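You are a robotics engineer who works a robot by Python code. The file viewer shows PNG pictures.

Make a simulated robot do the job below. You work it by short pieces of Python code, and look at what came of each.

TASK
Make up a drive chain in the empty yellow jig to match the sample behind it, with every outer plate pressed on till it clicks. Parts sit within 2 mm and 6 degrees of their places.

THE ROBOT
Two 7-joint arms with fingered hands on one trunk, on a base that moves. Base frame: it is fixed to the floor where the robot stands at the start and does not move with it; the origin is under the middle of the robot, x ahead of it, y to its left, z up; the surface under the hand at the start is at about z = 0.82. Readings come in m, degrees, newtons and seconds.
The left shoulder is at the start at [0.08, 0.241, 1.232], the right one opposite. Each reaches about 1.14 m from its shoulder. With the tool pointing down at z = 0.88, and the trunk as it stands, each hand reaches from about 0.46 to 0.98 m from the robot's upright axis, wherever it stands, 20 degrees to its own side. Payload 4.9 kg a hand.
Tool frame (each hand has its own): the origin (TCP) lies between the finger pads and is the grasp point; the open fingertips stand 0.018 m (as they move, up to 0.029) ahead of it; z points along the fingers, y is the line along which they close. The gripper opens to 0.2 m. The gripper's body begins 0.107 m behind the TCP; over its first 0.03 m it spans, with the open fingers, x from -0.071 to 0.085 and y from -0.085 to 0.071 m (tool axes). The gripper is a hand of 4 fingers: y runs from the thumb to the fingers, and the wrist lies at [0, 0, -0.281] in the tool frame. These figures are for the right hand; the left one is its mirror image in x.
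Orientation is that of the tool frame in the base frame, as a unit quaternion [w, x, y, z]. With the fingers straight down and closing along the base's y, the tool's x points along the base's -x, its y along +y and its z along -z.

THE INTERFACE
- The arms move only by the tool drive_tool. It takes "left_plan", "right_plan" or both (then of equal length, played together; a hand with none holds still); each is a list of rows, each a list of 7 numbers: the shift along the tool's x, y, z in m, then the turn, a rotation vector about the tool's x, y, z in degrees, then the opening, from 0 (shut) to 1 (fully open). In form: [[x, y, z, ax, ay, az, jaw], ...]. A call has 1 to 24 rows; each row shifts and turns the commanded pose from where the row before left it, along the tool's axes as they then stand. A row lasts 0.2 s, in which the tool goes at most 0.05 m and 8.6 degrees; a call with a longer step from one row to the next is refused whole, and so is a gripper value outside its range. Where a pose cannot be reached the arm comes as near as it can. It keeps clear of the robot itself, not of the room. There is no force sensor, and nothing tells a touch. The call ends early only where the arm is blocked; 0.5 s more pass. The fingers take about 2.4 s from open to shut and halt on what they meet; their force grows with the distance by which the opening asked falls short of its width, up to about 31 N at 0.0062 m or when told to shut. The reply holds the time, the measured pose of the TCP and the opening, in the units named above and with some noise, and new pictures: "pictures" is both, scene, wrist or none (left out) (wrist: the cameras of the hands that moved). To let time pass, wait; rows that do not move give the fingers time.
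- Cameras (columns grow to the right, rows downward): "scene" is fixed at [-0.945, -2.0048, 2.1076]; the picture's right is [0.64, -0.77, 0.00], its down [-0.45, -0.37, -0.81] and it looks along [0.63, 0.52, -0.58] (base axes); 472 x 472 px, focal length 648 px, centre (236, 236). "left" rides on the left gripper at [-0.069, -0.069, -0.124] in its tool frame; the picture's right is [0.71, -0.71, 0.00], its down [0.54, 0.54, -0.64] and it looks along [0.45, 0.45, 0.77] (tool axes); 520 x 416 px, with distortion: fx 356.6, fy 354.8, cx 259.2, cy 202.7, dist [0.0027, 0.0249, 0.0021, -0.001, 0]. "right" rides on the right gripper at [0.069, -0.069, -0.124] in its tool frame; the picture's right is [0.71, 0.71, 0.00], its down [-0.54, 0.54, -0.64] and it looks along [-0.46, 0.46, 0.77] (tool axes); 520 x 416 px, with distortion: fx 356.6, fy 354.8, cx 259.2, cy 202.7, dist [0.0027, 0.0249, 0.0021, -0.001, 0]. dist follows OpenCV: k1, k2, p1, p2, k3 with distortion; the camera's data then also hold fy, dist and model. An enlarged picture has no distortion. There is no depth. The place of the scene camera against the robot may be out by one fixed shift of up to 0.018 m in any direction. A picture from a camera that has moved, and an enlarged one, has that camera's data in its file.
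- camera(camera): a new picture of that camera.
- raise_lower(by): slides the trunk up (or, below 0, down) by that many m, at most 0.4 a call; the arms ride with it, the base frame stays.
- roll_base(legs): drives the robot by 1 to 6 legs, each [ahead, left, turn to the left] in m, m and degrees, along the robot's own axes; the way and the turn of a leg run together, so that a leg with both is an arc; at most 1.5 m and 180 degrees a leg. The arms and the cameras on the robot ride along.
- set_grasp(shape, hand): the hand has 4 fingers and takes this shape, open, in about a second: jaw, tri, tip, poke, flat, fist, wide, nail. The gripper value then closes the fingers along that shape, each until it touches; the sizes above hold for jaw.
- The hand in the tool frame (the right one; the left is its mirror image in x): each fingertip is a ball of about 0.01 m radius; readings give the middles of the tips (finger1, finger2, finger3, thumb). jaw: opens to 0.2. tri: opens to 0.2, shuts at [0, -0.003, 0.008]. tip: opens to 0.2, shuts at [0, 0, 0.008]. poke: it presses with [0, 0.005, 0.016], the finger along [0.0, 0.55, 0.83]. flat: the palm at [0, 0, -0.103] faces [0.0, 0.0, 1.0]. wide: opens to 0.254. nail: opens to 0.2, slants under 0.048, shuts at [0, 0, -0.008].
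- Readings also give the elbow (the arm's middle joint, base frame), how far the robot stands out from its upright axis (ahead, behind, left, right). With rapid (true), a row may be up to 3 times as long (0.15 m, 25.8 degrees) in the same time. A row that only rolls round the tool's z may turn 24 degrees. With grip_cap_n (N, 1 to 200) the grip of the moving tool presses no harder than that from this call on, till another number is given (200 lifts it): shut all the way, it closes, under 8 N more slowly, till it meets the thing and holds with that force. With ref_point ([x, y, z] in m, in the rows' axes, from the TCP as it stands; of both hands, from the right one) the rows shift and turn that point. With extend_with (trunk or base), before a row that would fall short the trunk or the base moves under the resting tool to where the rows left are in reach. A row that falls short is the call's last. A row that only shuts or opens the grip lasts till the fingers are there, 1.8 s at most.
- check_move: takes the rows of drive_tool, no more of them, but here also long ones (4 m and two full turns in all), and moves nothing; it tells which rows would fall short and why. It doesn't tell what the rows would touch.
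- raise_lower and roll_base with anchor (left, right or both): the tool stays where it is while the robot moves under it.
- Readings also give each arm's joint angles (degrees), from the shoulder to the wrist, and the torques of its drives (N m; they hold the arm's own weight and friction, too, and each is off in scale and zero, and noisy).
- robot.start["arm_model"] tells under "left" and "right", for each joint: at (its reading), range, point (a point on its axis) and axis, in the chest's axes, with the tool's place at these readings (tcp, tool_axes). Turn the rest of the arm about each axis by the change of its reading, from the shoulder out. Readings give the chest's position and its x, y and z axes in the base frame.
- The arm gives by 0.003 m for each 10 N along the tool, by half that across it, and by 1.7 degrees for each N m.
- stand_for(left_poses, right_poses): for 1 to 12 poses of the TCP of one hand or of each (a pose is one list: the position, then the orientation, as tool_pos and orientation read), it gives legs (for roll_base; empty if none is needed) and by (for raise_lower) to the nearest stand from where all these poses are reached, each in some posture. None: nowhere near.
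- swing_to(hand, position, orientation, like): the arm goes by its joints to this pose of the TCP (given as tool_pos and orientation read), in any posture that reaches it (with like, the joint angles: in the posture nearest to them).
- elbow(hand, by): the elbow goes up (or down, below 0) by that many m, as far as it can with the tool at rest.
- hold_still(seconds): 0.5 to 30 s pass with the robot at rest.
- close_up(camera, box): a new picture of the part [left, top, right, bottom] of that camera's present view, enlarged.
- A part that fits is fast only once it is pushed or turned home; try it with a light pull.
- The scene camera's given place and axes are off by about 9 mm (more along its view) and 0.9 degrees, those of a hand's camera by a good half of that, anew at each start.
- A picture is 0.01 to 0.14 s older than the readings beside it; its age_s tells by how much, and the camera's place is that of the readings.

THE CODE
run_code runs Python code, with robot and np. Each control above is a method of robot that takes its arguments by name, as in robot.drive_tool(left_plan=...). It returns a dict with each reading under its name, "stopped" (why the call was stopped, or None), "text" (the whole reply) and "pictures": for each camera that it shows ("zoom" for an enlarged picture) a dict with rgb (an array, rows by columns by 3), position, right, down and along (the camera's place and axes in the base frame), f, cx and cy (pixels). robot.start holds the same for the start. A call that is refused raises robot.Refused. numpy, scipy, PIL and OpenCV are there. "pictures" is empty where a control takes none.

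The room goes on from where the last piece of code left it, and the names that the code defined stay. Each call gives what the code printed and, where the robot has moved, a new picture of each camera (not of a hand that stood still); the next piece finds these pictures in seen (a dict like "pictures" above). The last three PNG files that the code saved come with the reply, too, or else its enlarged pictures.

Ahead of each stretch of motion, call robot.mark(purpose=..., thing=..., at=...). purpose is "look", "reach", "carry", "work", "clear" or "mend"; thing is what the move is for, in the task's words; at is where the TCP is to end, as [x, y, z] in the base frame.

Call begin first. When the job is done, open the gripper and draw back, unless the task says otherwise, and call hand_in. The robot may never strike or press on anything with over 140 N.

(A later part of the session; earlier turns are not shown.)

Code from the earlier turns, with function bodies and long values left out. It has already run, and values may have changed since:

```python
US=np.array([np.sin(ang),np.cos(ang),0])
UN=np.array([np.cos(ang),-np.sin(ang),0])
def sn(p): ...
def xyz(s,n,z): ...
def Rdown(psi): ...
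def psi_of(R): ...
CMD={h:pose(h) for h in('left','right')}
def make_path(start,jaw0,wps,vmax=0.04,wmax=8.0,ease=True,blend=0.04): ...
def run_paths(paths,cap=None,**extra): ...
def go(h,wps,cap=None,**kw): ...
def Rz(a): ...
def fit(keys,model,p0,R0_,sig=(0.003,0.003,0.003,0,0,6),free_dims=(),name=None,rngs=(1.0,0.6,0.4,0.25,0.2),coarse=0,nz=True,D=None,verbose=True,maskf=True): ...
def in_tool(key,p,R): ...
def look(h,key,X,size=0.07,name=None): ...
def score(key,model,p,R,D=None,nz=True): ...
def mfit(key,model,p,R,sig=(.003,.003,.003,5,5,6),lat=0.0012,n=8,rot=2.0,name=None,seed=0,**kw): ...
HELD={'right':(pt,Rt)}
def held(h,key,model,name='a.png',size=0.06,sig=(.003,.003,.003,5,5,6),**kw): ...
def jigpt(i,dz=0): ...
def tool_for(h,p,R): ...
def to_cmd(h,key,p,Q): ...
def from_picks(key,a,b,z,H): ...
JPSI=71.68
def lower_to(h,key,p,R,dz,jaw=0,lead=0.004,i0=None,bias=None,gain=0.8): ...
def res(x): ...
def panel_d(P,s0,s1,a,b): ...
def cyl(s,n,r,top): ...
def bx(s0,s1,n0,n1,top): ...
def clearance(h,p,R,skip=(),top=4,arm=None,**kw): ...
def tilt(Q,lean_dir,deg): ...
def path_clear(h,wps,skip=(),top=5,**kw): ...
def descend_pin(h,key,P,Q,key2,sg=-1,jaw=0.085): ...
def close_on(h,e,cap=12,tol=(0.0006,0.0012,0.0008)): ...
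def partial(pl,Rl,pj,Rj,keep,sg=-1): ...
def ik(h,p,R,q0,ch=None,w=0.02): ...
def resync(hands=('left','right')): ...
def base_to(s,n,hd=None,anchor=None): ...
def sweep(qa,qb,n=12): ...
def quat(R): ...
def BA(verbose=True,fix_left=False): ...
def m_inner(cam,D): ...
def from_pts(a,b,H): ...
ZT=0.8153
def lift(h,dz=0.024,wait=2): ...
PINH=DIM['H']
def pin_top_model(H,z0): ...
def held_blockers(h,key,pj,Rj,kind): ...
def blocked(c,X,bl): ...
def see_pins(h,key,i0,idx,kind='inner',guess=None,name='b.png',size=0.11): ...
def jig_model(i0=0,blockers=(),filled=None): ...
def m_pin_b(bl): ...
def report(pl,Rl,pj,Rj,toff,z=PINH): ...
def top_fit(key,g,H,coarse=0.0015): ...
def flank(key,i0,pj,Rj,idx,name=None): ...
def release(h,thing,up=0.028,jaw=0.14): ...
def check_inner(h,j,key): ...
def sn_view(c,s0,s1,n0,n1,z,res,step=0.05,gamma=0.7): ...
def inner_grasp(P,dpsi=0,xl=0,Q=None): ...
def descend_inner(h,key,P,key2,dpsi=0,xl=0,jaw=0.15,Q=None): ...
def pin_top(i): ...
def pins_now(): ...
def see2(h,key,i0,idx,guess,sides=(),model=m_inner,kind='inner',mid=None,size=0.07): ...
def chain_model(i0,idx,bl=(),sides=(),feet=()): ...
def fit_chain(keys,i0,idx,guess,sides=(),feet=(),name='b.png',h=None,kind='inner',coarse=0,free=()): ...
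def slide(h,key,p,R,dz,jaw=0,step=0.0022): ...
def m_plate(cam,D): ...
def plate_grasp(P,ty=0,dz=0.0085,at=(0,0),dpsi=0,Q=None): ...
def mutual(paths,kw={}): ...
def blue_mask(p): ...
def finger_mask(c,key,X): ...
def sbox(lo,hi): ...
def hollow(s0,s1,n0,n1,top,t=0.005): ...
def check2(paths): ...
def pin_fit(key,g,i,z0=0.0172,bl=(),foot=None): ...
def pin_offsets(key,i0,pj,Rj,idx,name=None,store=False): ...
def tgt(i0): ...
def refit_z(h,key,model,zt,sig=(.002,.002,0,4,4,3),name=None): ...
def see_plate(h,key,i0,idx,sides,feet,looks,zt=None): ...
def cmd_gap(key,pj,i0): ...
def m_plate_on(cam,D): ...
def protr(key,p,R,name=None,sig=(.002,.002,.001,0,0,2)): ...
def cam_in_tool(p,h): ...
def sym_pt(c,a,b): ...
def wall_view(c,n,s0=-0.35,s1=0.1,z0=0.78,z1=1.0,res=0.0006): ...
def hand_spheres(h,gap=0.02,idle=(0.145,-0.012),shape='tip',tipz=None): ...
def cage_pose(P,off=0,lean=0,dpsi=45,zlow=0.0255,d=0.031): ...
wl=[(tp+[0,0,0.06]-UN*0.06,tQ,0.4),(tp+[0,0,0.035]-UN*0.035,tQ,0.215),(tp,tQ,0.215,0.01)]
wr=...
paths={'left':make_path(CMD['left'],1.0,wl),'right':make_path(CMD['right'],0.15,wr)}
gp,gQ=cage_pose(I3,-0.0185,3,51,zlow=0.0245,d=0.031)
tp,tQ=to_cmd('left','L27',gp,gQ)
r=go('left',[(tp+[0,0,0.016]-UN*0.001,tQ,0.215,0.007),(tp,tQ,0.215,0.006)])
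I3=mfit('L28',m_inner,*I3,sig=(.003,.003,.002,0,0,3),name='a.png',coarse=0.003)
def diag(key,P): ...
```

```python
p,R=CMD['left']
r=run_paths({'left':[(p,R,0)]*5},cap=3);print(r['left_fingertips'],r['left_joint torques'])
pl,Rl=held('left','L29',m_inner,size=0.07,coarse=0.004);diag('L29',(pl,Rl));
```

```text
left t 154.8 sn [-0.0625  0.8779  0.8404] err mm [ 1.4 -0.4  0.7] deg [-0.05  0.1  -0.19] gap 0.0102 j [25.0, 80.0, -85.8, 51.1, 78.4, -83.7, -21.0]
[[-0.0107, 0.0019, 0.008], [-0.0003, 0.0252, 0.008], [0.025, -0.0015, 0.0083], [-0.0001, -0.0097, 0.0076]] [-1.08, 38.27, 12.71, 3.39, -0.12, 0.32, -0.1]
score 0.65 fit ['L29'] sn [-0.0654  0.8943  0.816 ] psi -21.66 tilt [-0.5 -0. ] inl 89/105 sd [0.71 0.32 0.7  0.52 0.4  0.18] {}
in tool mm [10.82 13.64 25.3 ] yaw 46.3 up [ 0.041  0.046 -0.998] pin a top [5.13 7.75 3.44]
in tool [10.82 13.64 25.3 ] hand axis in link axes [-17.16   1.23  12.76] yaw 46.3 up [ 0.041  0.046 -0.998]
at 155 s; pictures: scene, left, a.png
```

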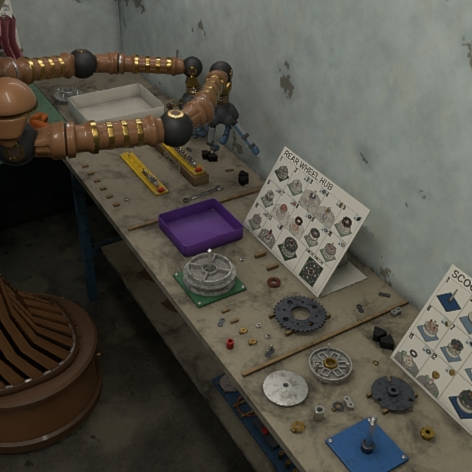

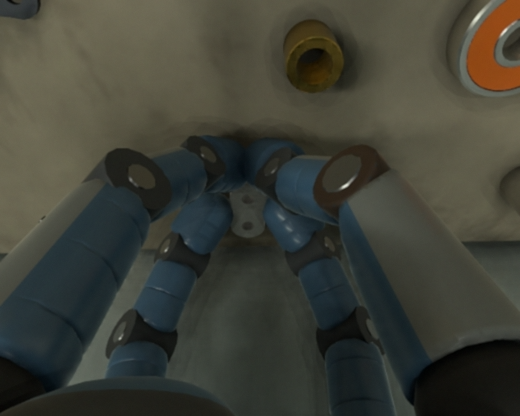

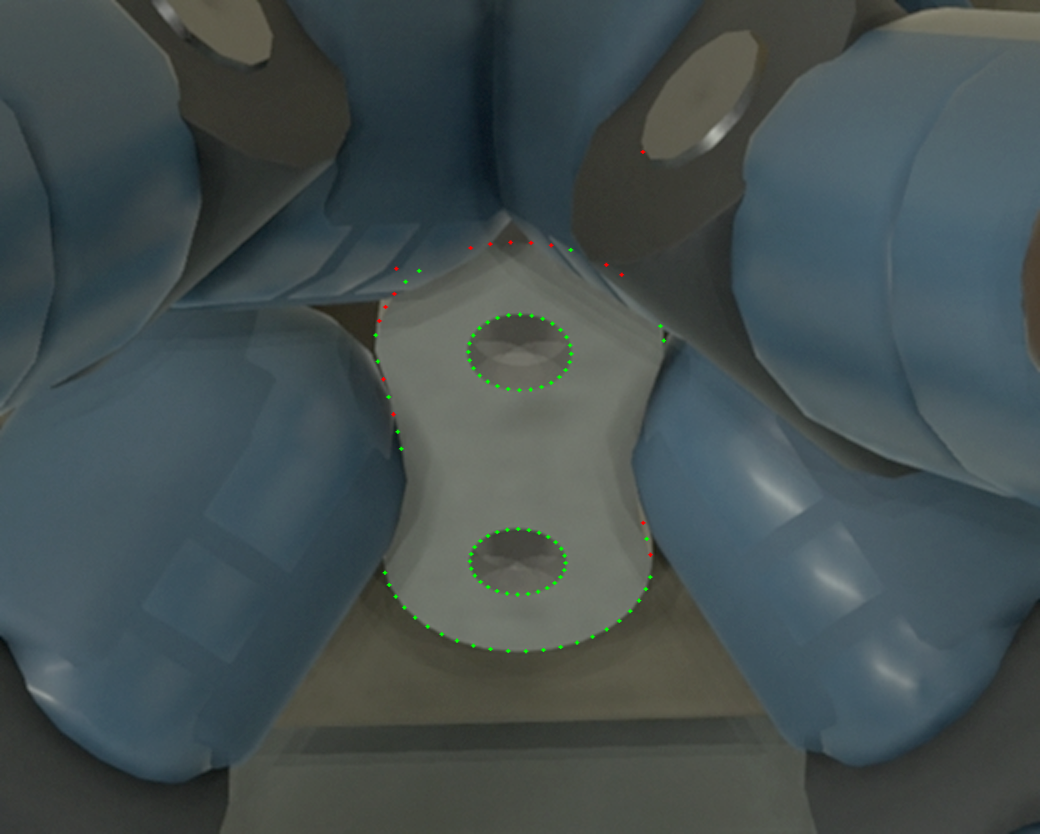

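```python
Pn=(xyz(-0.09,0.868,pl[2]-0.0003),Rz(psi_of(Rl)))
g1,Q1=cage_pose(Pn,-0.0172,0,46,zlow=0.0248);t1,tQ1=to_cmd('left','L29',g1,Q1)
g2,Q2=cage_pose(Pn,0,0,46,zlow=0.0248);t2,tQ2=to_cmd('left','L29',g2,Q2)
print(clearance('left',g1,Q1,gap=0.046,shape='jaw'),'|',clearance('left',g2,Q2,gap=0.046,shape='jaw'))
robot.mark(purpose='carry',thing='inner link, slid away from the wall',at=list(t1))
path=make_path(CMD['left'],0,[(t1,tQ1,0,0.009)])+[(t1,tQ1,0.23)]*2
run_paths({'left':path})
robot.mark(purpose='reach',thing='inner link',at=list(t2))
r=go('left',[(t2,tQ2,0.23,0.007)]);print(r['left_fingertips'])
look('left','L30',Pn[0]+[0,0,0.008],0.08)
I3=mfit('L30',m_inner,*Pn,sig=(.003,.003,.002,0,0,3),name='a.png',coarse=0.004);HELD['left']=diag('L30',I3)
```

```text
table 1 bush 3 wall 29 sample 39 | table 1 bush 8 wall 12 sample 56
left t 157.8 sn [-0.0879  0.8511  0.8418] err mm [0.8 0.2 1.9] deg [-0.12 -0.15  0.12] gap 0.0453 j [25.1, 79.6, -85.7, 55.5, 78.6, -87.2, -16.8]
left t 159.0 sn [-0.0899  0.868   0.8392] err mm [ 0.2 -0.6 -0.7] deg [-0.03 -0.02  0.12] gap 0.0451 j [22.0, 79.8, -84.9, 49.1, 78.7, -86.8, -20.1]
[[-0.0329, 0.0001, 0.0087], [-0.0006, 0.0336, 0.0082], [0.0333, 0.0002, 0.0082], [0.0003, -0.0319, 0.0079]]
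score 0.86 fit ['L30'] sn [-0.0902  0.8692  0.814 ] psi -19.12 tilt [0. 0.] inl 168/172 sd [0.09 0.04 0.14 0.13] {}
in tool [ 1.1   2.   25.29] hand axis in link axes [-1.21  0.22 13.79] yaw 43.7 up [ 0.002  0.    -1.   ]
at 159 s; pictures: scene, left, a.png
```

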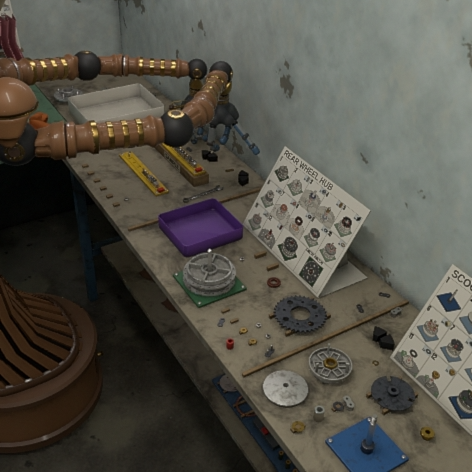

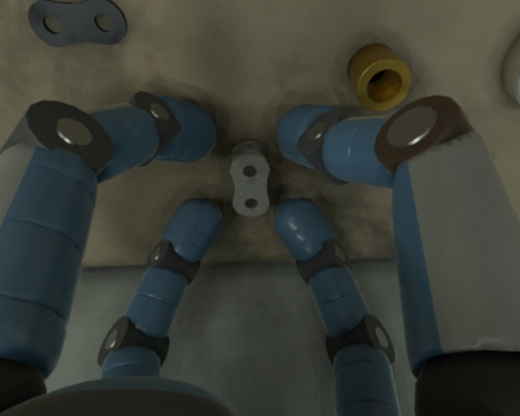

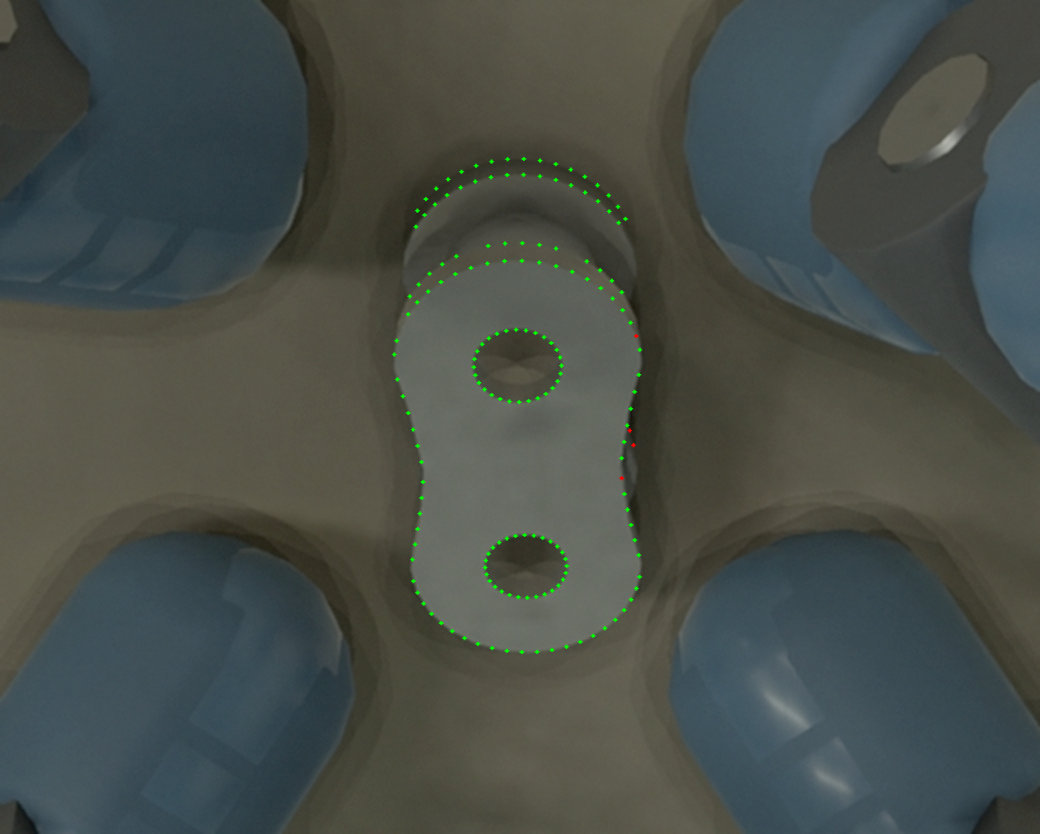

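```python
p,R=CMD['left'];q=p+I3[1]@[0.001,0,-0.001]
r=run_paths({'left':[(q,R,0.23),(q,R,0.23)]+[(q,R,0)]*5},cap=5);print(r['left_fingertips'])
robot.mark(purpose='carry',thing='inner link',at=list(jigpt(4.5,0.02)))
lift('left',0.027,wait=0)
HELD['left']=(np.array([0.0004,0.001,0.023]),HELD['left'][1])
pl,Rl=held('left','L31',m_inner,size=0.07,coarse=0.004);diag('L31',(pl,Rl));
```

```text
left t 161.4 sn [-0.0887  0.8689  0.8397] err mm [0.4 0.5 0.8] deg [-0.01 -0.13  0.12] gap 0.0229 j [21.7, 79.8, -84.9, 48.7, 78.6, -86.6, -20.2]
[[-0.0201, 0.001, 0.008], [-0.0016, 0.0209, 0.0083], [0.0203, -0.0011, 0.0083], [0.0006, -0.0207, 0.0083]]
left t 162.9 sn [-0.089   0.8703  0.8669] err mm [ 1.6 -0.2  1. ] deg [-0.12 -0.15  0.12] gap 0.0231 j [22.2, 81.2, -83.6, 49.8, 78.9, -88.7, -19.9]
[[-0.0202, -0.0007, 0.0078], [-0.0007, 0.0207, 0.0087], [0.0203, -0.0004, 0.0079], [-0.0002, -0.0194, 0.0072]]
score 0.83 fit ['L31'] sn [-0.0902  0.8687  0.8473] psi -22.59 tilt [0.3 0.9] inl 108/111 sd [0.2  0.17 0.24 0.58 0.27 0.24] {}
in tool mm [-0.79  1.5  19.9 ] yaw 47.2 up [-0.01   0.008 -1.   ] pin a top [-7.49 -5.32 -1.39]
in tool [-0.79  1.5  19.9 ] hand axis in link axes [0.46 1.33 8.39] yaw 47.2 up [-0.01   0.008 -1.   ]
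at 163 s; pictures: scene, left, a.png
```

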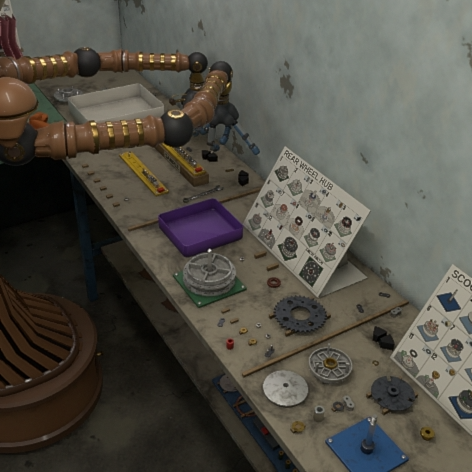

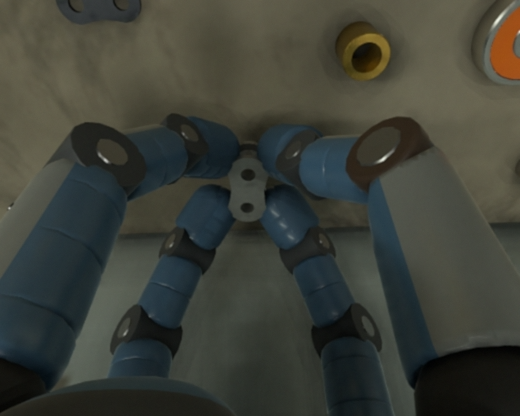

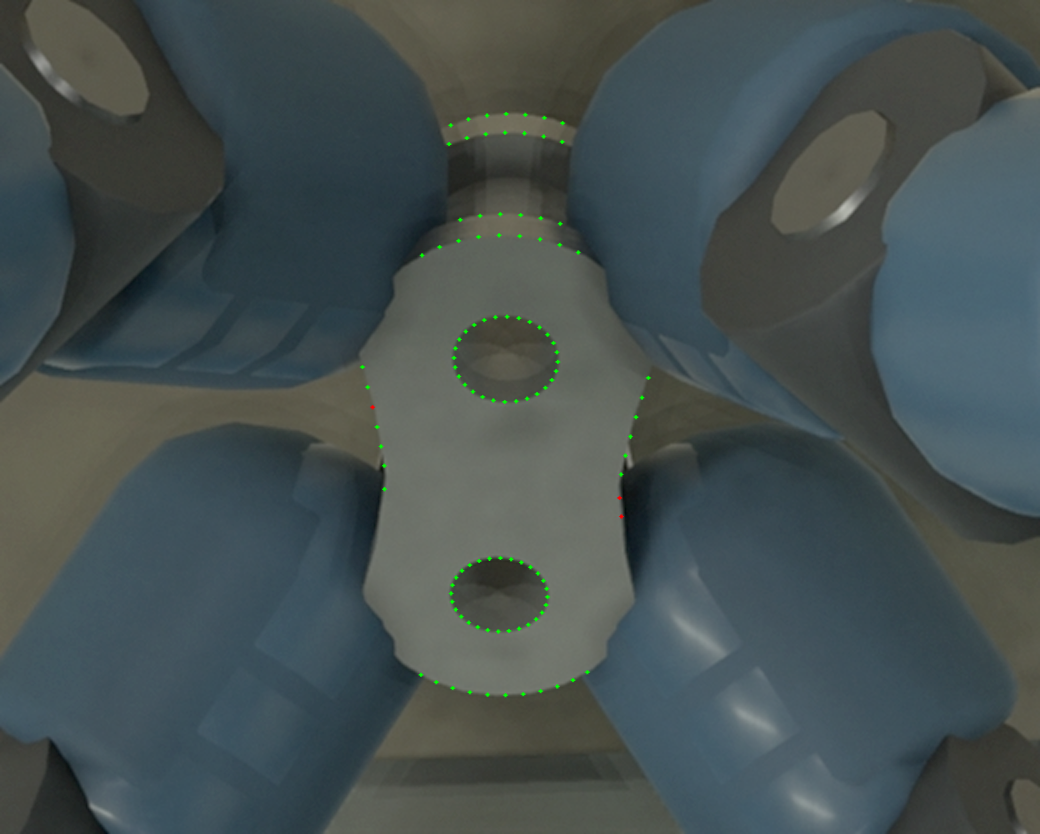

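```python
i0=4.5;toff,tyaw=tgt(i0);print(toff,tyaw)
tp,tQ=tool_for('left',jigpt(i0,PINH+0.011),Rz(JPSI+tyaw-180));print(sn(tp),psi_of(tQ))
p,R=CMD['left']
wl=[(xyz(-0.10,0.835,0.925),Rdown(15),0,0.025),(xyz(-0.17,0.70,0.94),Rdown(-25),0),(tp+[0,0,0.03]+UN*0.025+US*0.015,tQ,0,0.035),(tp,tQ,0,0.016)]
paths={'left':make_path(CMD['left'],0,wl)}
print(path_clear('left',wl,shape='jaw'),mutual(paths,{'left':dict(shape='jaw'),'right':dict(shape='nail')}));txt=check2(paths);print(txt)
if 'every row' in txt:
    robot.mark(purpose='carry',thing='inner link',at=list(tp));r=run_paths(paths);print(r['left_fingertips'])
    pl,Rl=held('left','L32',m_inner,size=0.07)
    look('left','L32k',jigpt(7.2,0.006),0.12,'b.png')
```

```text
[0.000285 0.000135 0.      ] 1.533902758617952
[-0.27253233  0.56136463  0.87689446] -59.63050056190797
17 rows; jig pins 6 wall 21 jig 25 sample chain 26 sample 43 0.017013964122442493
every row is in reach
left fingertips at the last pose, as now bent (base frame): [[0.438, -0.417, 0.871], [0.43, -0.444, 0.871], [0.458, -0.452, 0.87], [0.465, -0.425, 0.871]]
left t 166.6 sn [-0.2724  0.5623  0.8785] err mm [ 0.9 -0.2  1.6] deg [0.27 0.05 0.04] gap 0.0245 j [31.0, 80.1, -91.2, 111.5, 80.8, -92.7, -51.0]
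[[-0.0192, -0.0003, 0.0066], [-0.0001, 0.0211, 0.007], [0.0203, -0.0004, 0.0079], [-0.0002, -0.0194, 0.0072]]
score 0.81 fit ['L32'] sn [-0.2743  0.5587  0.8594] psi -105.59 tilt [-0.6 -0.2] inl 110/114 sd [0.11 0.27 0.3  0.27 0.43 0.16] {}
in tool mm [-0.56  1.74 19.22] yaw 46.0 up [-0.002  0.013 -1.   ] pin a top [-7.22 -4.83 -2.17]
at 167 s; pictures: scene, left, a.png, b.png
```

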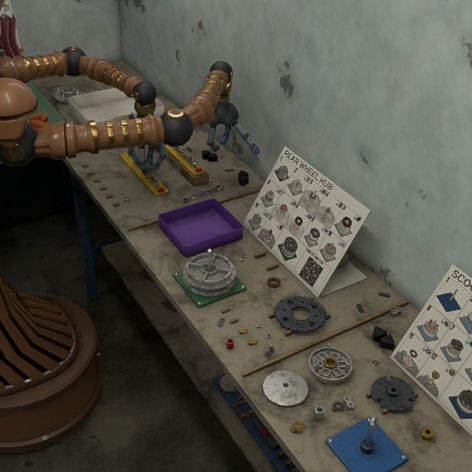

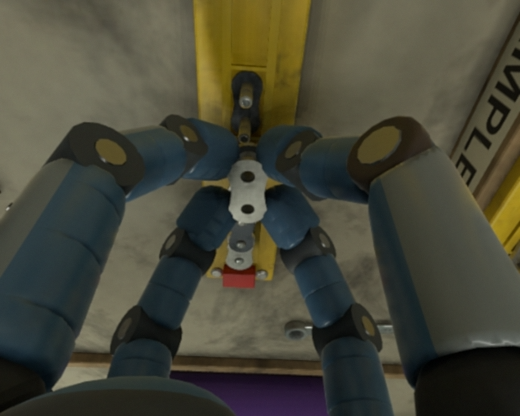

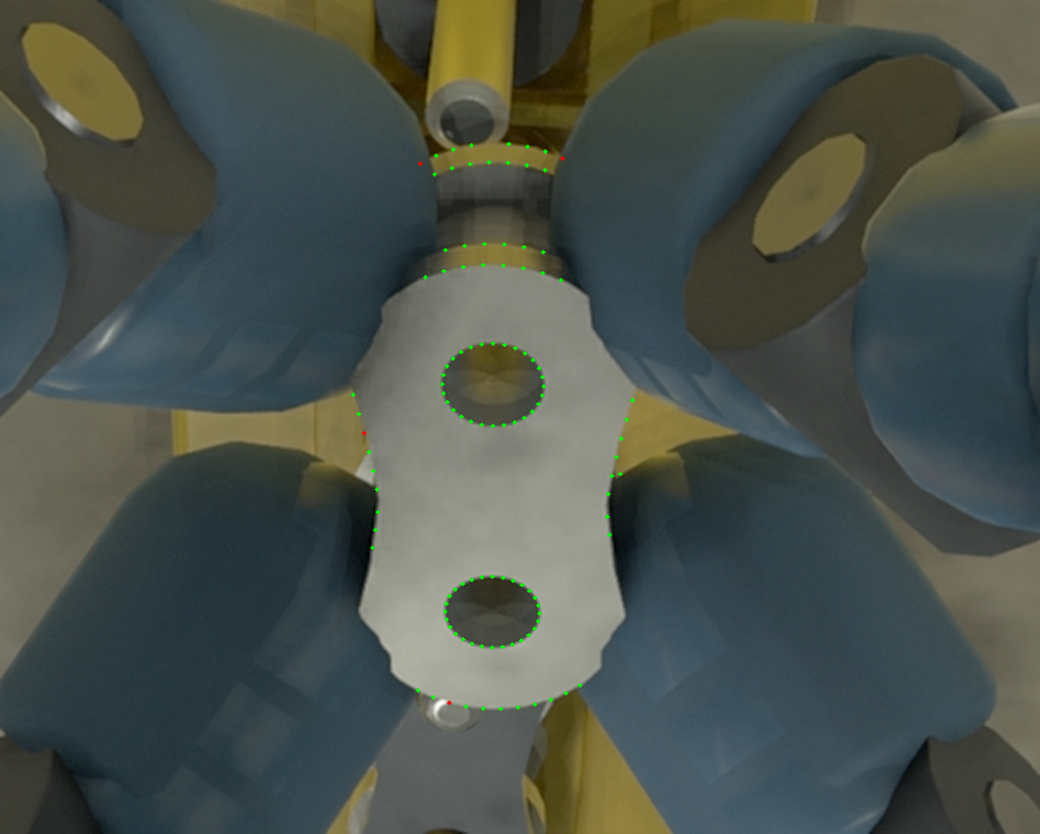

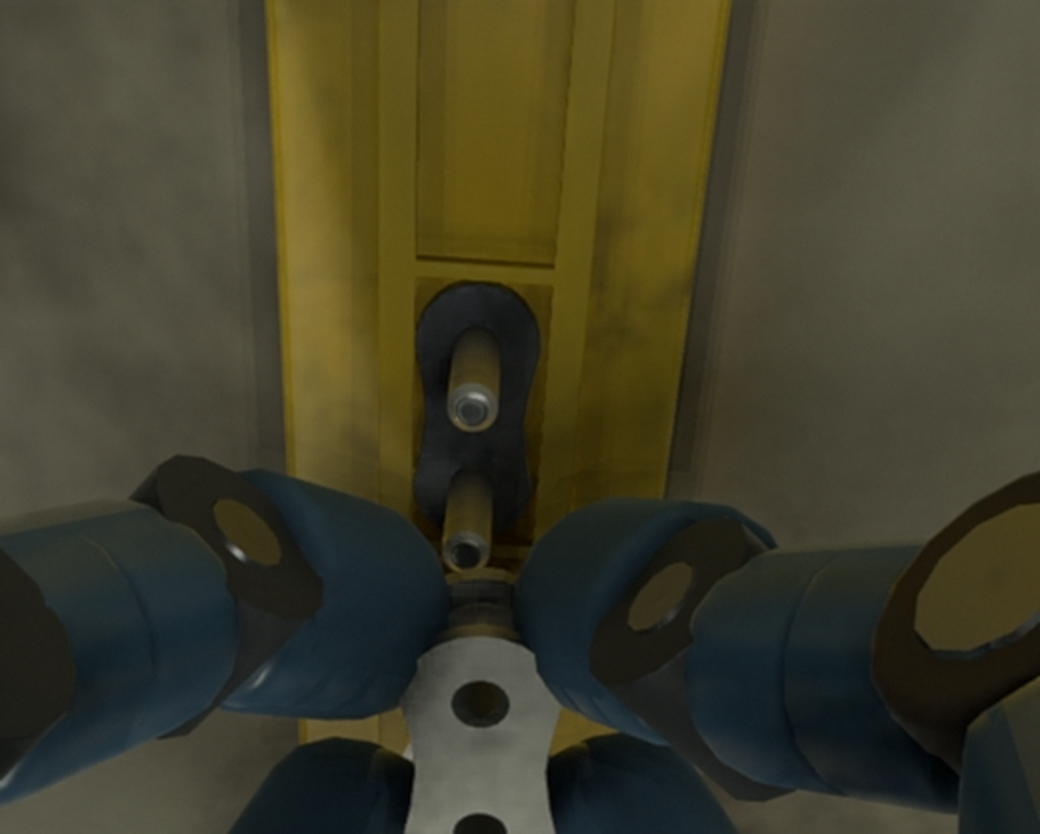

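```python
def see_chain(h,key,i0,idx,sides,feet,looks,model=m_inner,kind='inner',size=0.07,sig=(.003,.003,.003,5,5,6),guess=None,offs=True):
    pl,Rl=held(h,key,model,size=size,sig=sig);keys=[]
    for n_,(i,sz) in enumerate(looks):
        keys.append(key+'kmq'[n_]);look(h,keys[-1],jigpt(i,0.014),sz)
    best=None;bl=held_blockers(h,key,jigpt(i0,0.001),Rz(JPSI),kind);m=chain_model(i0,idx,bl,sides,feet)
    for dz in(0.001,-0.0005,0.0025):
        g=fit(keys,m,jigpt(i0,dz),Rz(JPSI),sig=(.002,.002,0,0,0,0.5),rngs=(0.8,0.5),coarse=0.004,verbose=False)
        q=fit(keys,m,*g,sig=(.002,.002,.002,0,0,0.5),rngs=(0.6,0.4,0.25,0.2),verbose=False);sc=sum(score(k,m,*q) for k in keys)
        if best is None or sc>best[0]: best=(sc,q)
    pj,Rj=fit(keys,m,*best[1],sig=(.002,.002,.002,0,0,0.5),rngs=(0.25,0.2),name='b.png')
    fit(keys[:1],m,pj,Rj,sig=(1e-6,0,0,0,0,0),rngs=(0.2,),name='c.png',verbose=False)
    toff,tyaw=tgt(i0);report(pl,Rl,pj,Rj@Rz(tyaw),toff);print('tilt',np.round(np.degrees(np.arcsin(Rl[2,:2])),1),'offset',cmd_gap(key,pj,i0))
    return pl,Rl,pj,Rj
pl,Rl,pj,Rj=see_chain('left','L32',i0,[0,1,5,6],(5,6),(5,6),[(5.6,0.05),(1,0.06)])
```

```text
score 0.82 fit ['L32'] sn [-0.2742  0.5587  0.8594] psi -105.58 tilt [-0.7 -0.3] inl 110/115 sd [0.12 0.21 0.24 0.21 0.44 0.15] {}
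in tool mm [-0.59  1.72 19.17] yaw 46.0 up [-0.001  0.013 -1.   ] pin a top [-7.23 -4.85 -2.22]
fit ['L32k', 'L32m'] sn [-0.2713  0.5558  0.8254] psi 72.01 tilt [0. 0.] inl 149/180 sd [0.02 0.05 0.1  0.03] {}
held minus target mm [-3.29 -2.86 12.69] yaw 0.88
tilt [-0.7 -0.3] offset [-2.64  2.85  0.95]
at 167 s; pictures: a.png, b.png, c.png
```

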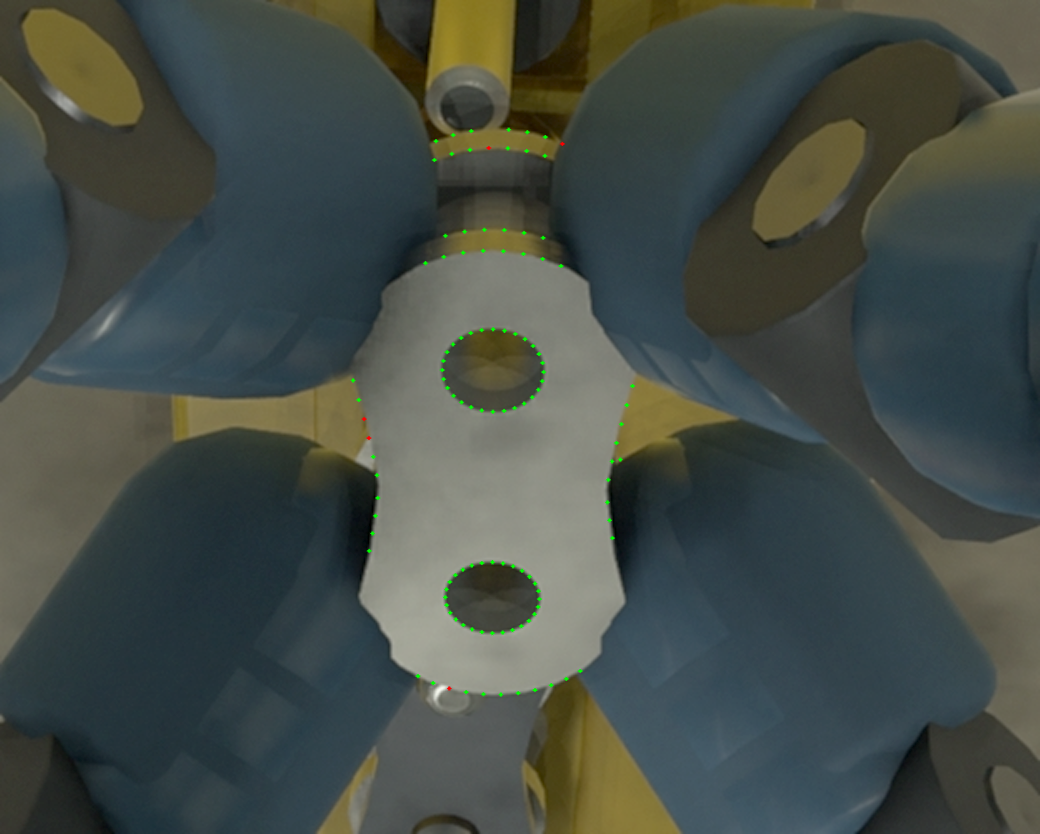

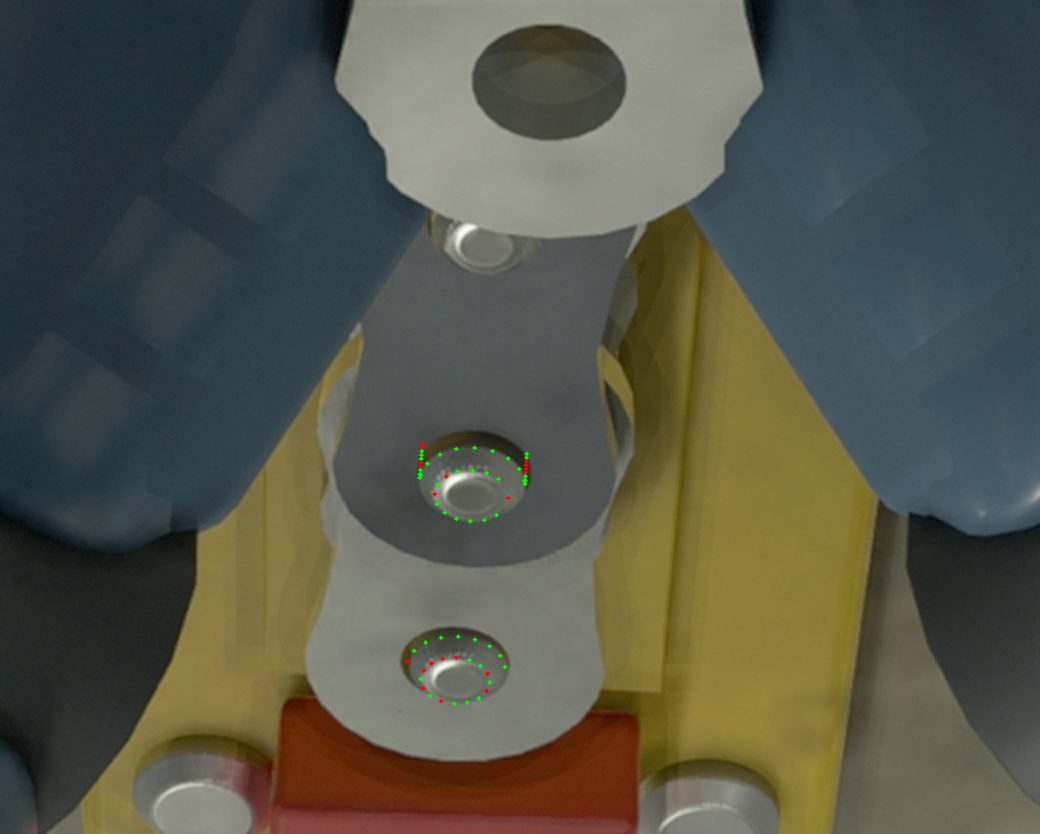

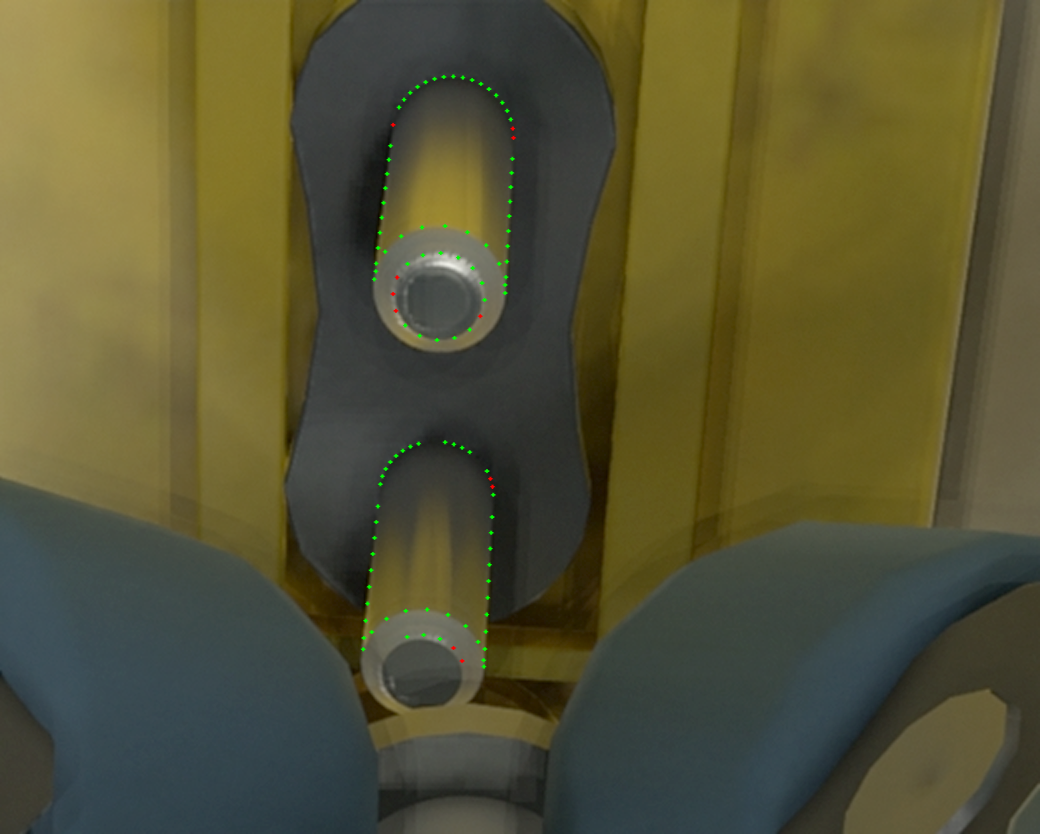

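```python
def flip(R,like): return R if R[:,0]@like[:,0]>0 else R@Rz(180)
lower_to('left','L32',pj+Rj@toff,flip(Rj@Rz(tyaw),Rl),PINH+0.0018)
pl,Rl,pj,Rj=see_chain('left','L33',i0,[0,1,2,5,6],(5,6),(5,6),[(5.6,0.05),(1,0.06)])
```

```text
left t 168.1 sn [-0.2694  0.5583  0.8685] err mm [-0.1 -0.2  2.5] deg [0.01 0.03 0.1 ] gap 0.0245 j [32.2, 79.2, -92.1, 112.3, 79.4, -91.7, -52.0]
score 0.82 fit ['L33'] sn [-0.2707  0.5553  0.8495] psi -106.47 tilt [ 0.  -0.2] inl 119/121 sd [0.15 0.21 0.23 0.26 0.59 0.14] {}
in tool mm [-0.62  1.79 19.2 ] yaw 46.0 up [ 0.002  0.01  -1.   ] pin a top [-7.2  -4.85 -2.19]
fit ['L33k', 'L33m'] sn [-0.2706  0.5557  0.8271] psi 71.17 tilt [0. 0.] inl 103/170 sd [0.04 0.1  0.12 0.03] {}
held minus target mm [-0.34  0.25  1.09] yaw 0.83
tilt [ 0.  -0.2] offset [-2.94  2.65  0.28]
at 168 s; pictures: scene, left, a.png, b.png, c.png
```

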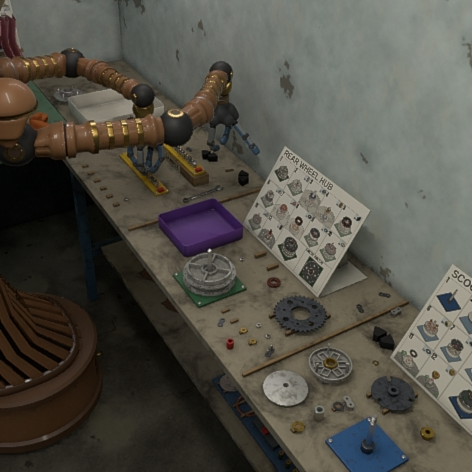

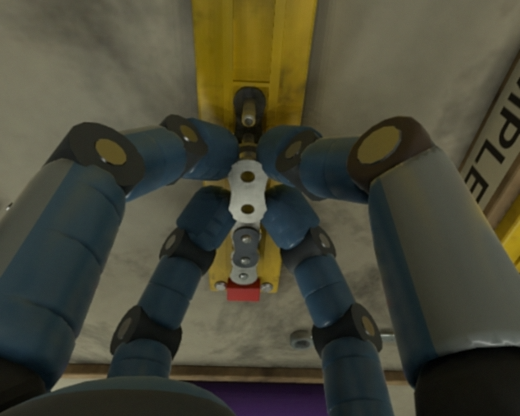

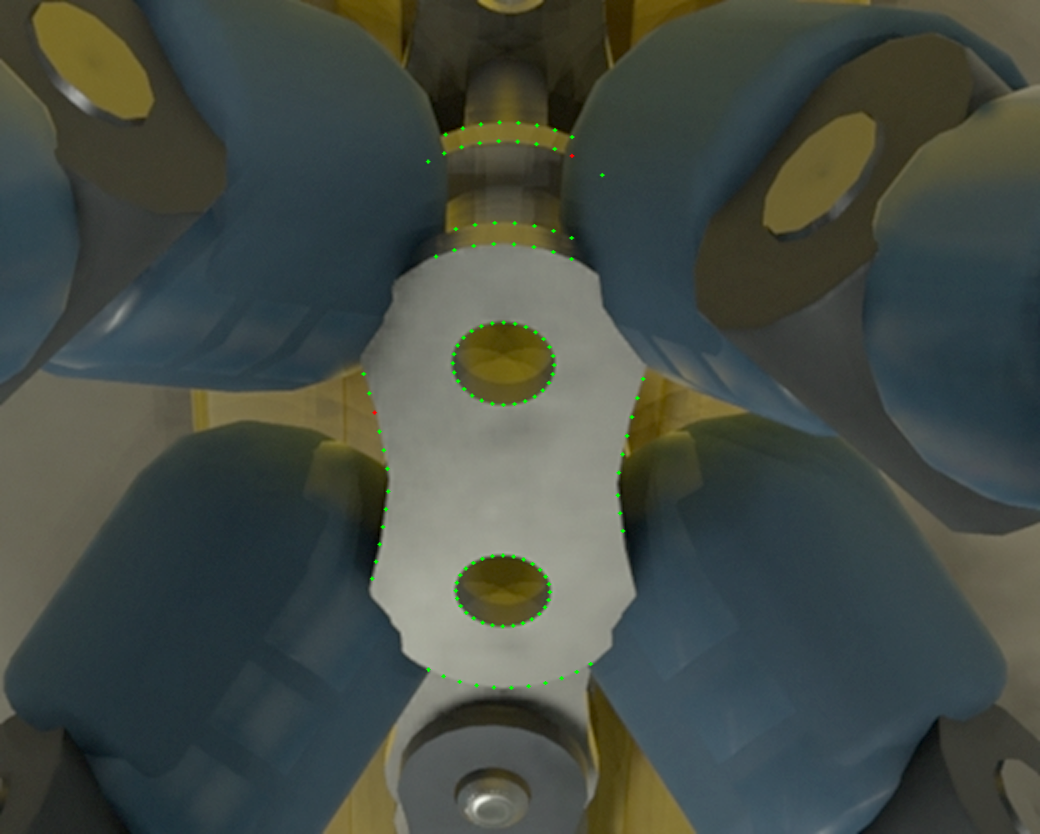

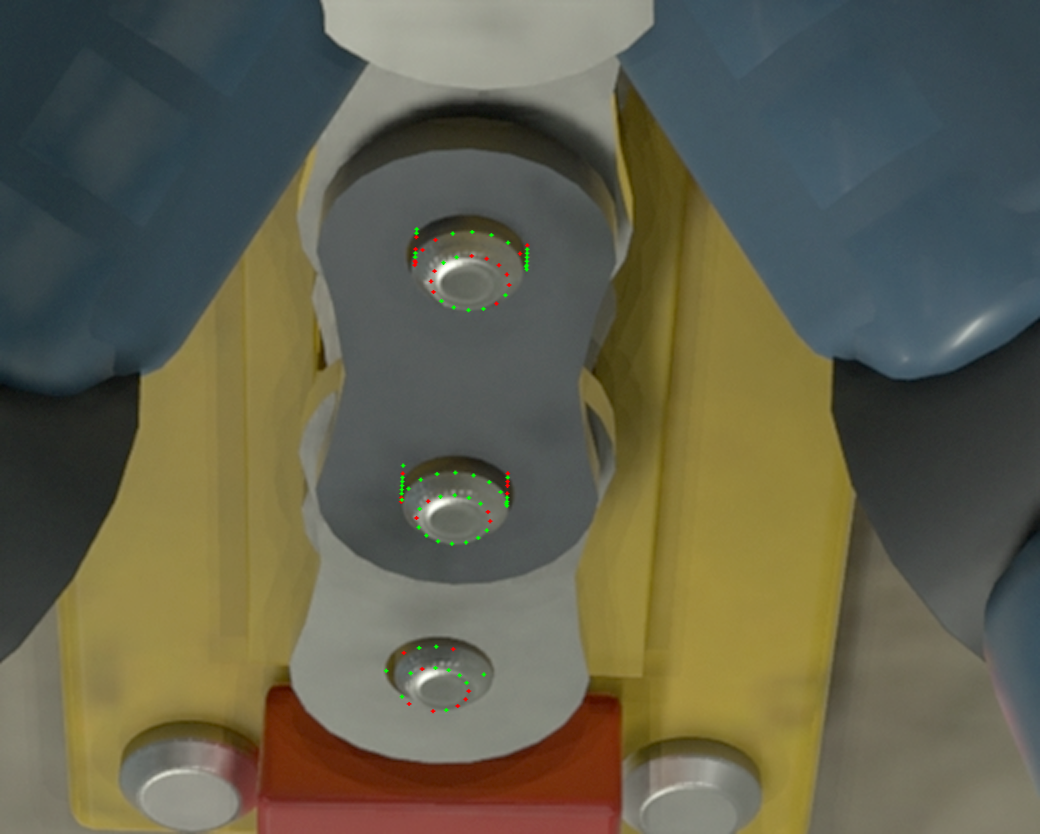

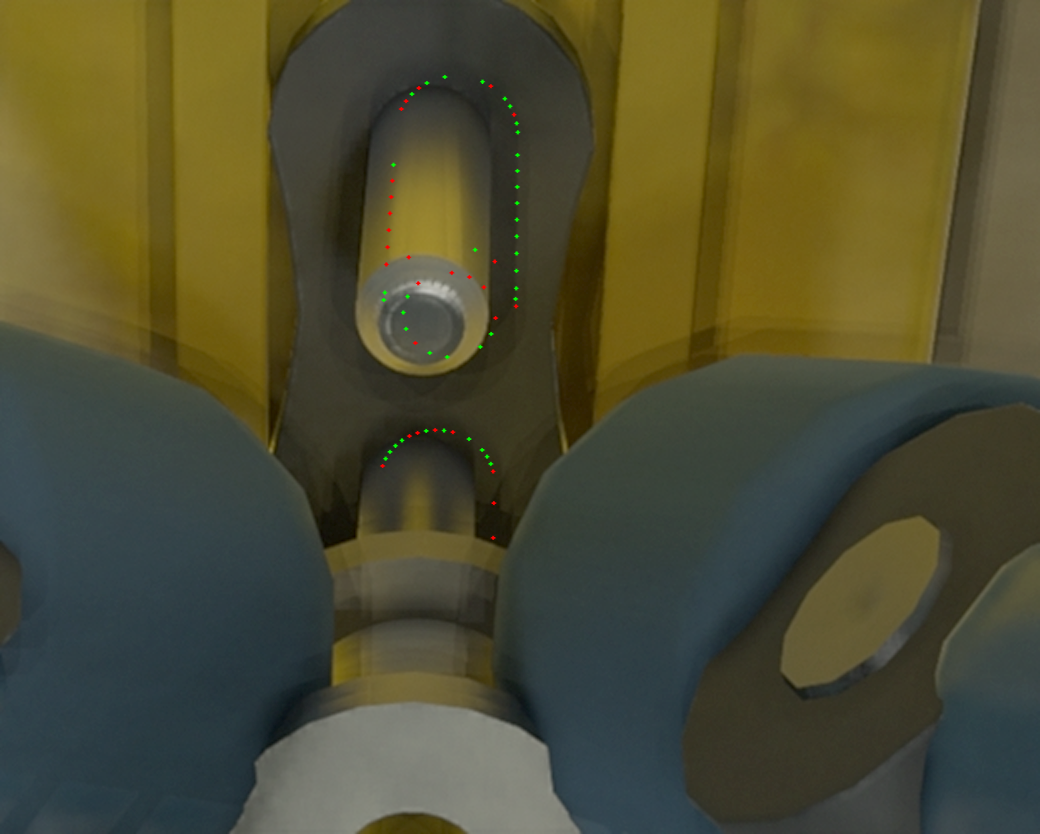

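```python
JOFF={}
def chain_pose(h,key,keys,i0,idx,sides,feet,kind='inner',g0=None):
    g0=jigpt(i0,0.001)+JOFF.get(h,0) if g0 is None else g0
    best=None;bl=held_blockers(h,key,g0,Rz(JPSI),kind) if kind else ();m=chain_model(i0,idx,bl,sides,feet)
    for dz in(0,-0.0015,0.0015):
        for dy in(0,0.5,-0.4):
            g=fit(keys,m,g0+[0,0,dz],Rz(JPSI+dy),sig=(.002,.002,0,0,0,0),rngs=(0.5,),coarse=0.0045,verbose=False)
            q=fit(keys,m,*g,sig=(.002,.002,.002,0,0,0.5),rngs=(0.6,0.4,0.25),verbose=False);sc=sum(score(k,m,*q) for k in keys)/len(keys)
            if best is None or sc>best[0]: best=(sc,q)
    print('score %.2f'%best[0],end=' ')
    pj,Rj=fit(keys,m,*best[1],sig=(.002,.002,.002,0,0,0.5),rngs=(0.25,0.2),name='b.png')
    if len(keys)>1: fit(keys[:1],m,pj,Rj,sig=(1e-6,0,0,0,0,0),rngs=(0.2,),name='c.png',verbose=False)
    JOFF[h]=(pj-jigpt(i0,0.001))*[1,1,0]
    return pj,Rj
def see_chain(h,key,i0,idx,sides,feet,looks,model=m_inner,kind='inner',size=0.07,sig=(.003,.003,.003,5,5,6)):
    pl,Rl=held(h,key,model,size=size,sig=sig);keys=[]
    for n_,(i,sz) in enumerate(looks):
        keys.append(key+'kmq'[n_]);look(h,keys[-1],jigpt(i,0.014)+JOFF.get(h,0),sz)
    pj,Rj=chain_pose(h,key,keys,i0,idx,sides,feet,kind)
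    toff,tyaw=tgt(i0);report(pl,Rl,pj,Rj@Rz(tyaw),toff);print('tilt',np.round(np.degrees(np.arcsin(Rl[2,:2])),1),'offset',cmd_gap(key,pj,i0))
    return pl,Rl,pj,Rj
JOFF['left']=xyz(0.002,-0.004,0)
pj,Rj=chain_pose('left','L33',['L33k','L33m'],i0,[0,1,2,5,6],(5,6),(5,6));report(pl,Rl,pj,Rj@Rz(tyaw),toff)
```

```text
score 0.27 fit ['L33k', 'L33m'] sn [-0.272   0.5549  0.8259] psi 71.97 tilt [0. 0.] inl 130/188 sd [0.04 0.07 0.1  0.03] {}
held minus target mm [ 1.06 -0.63  2.32] yaw 0.03
at 168 s; pictures: b.png, c.png
```

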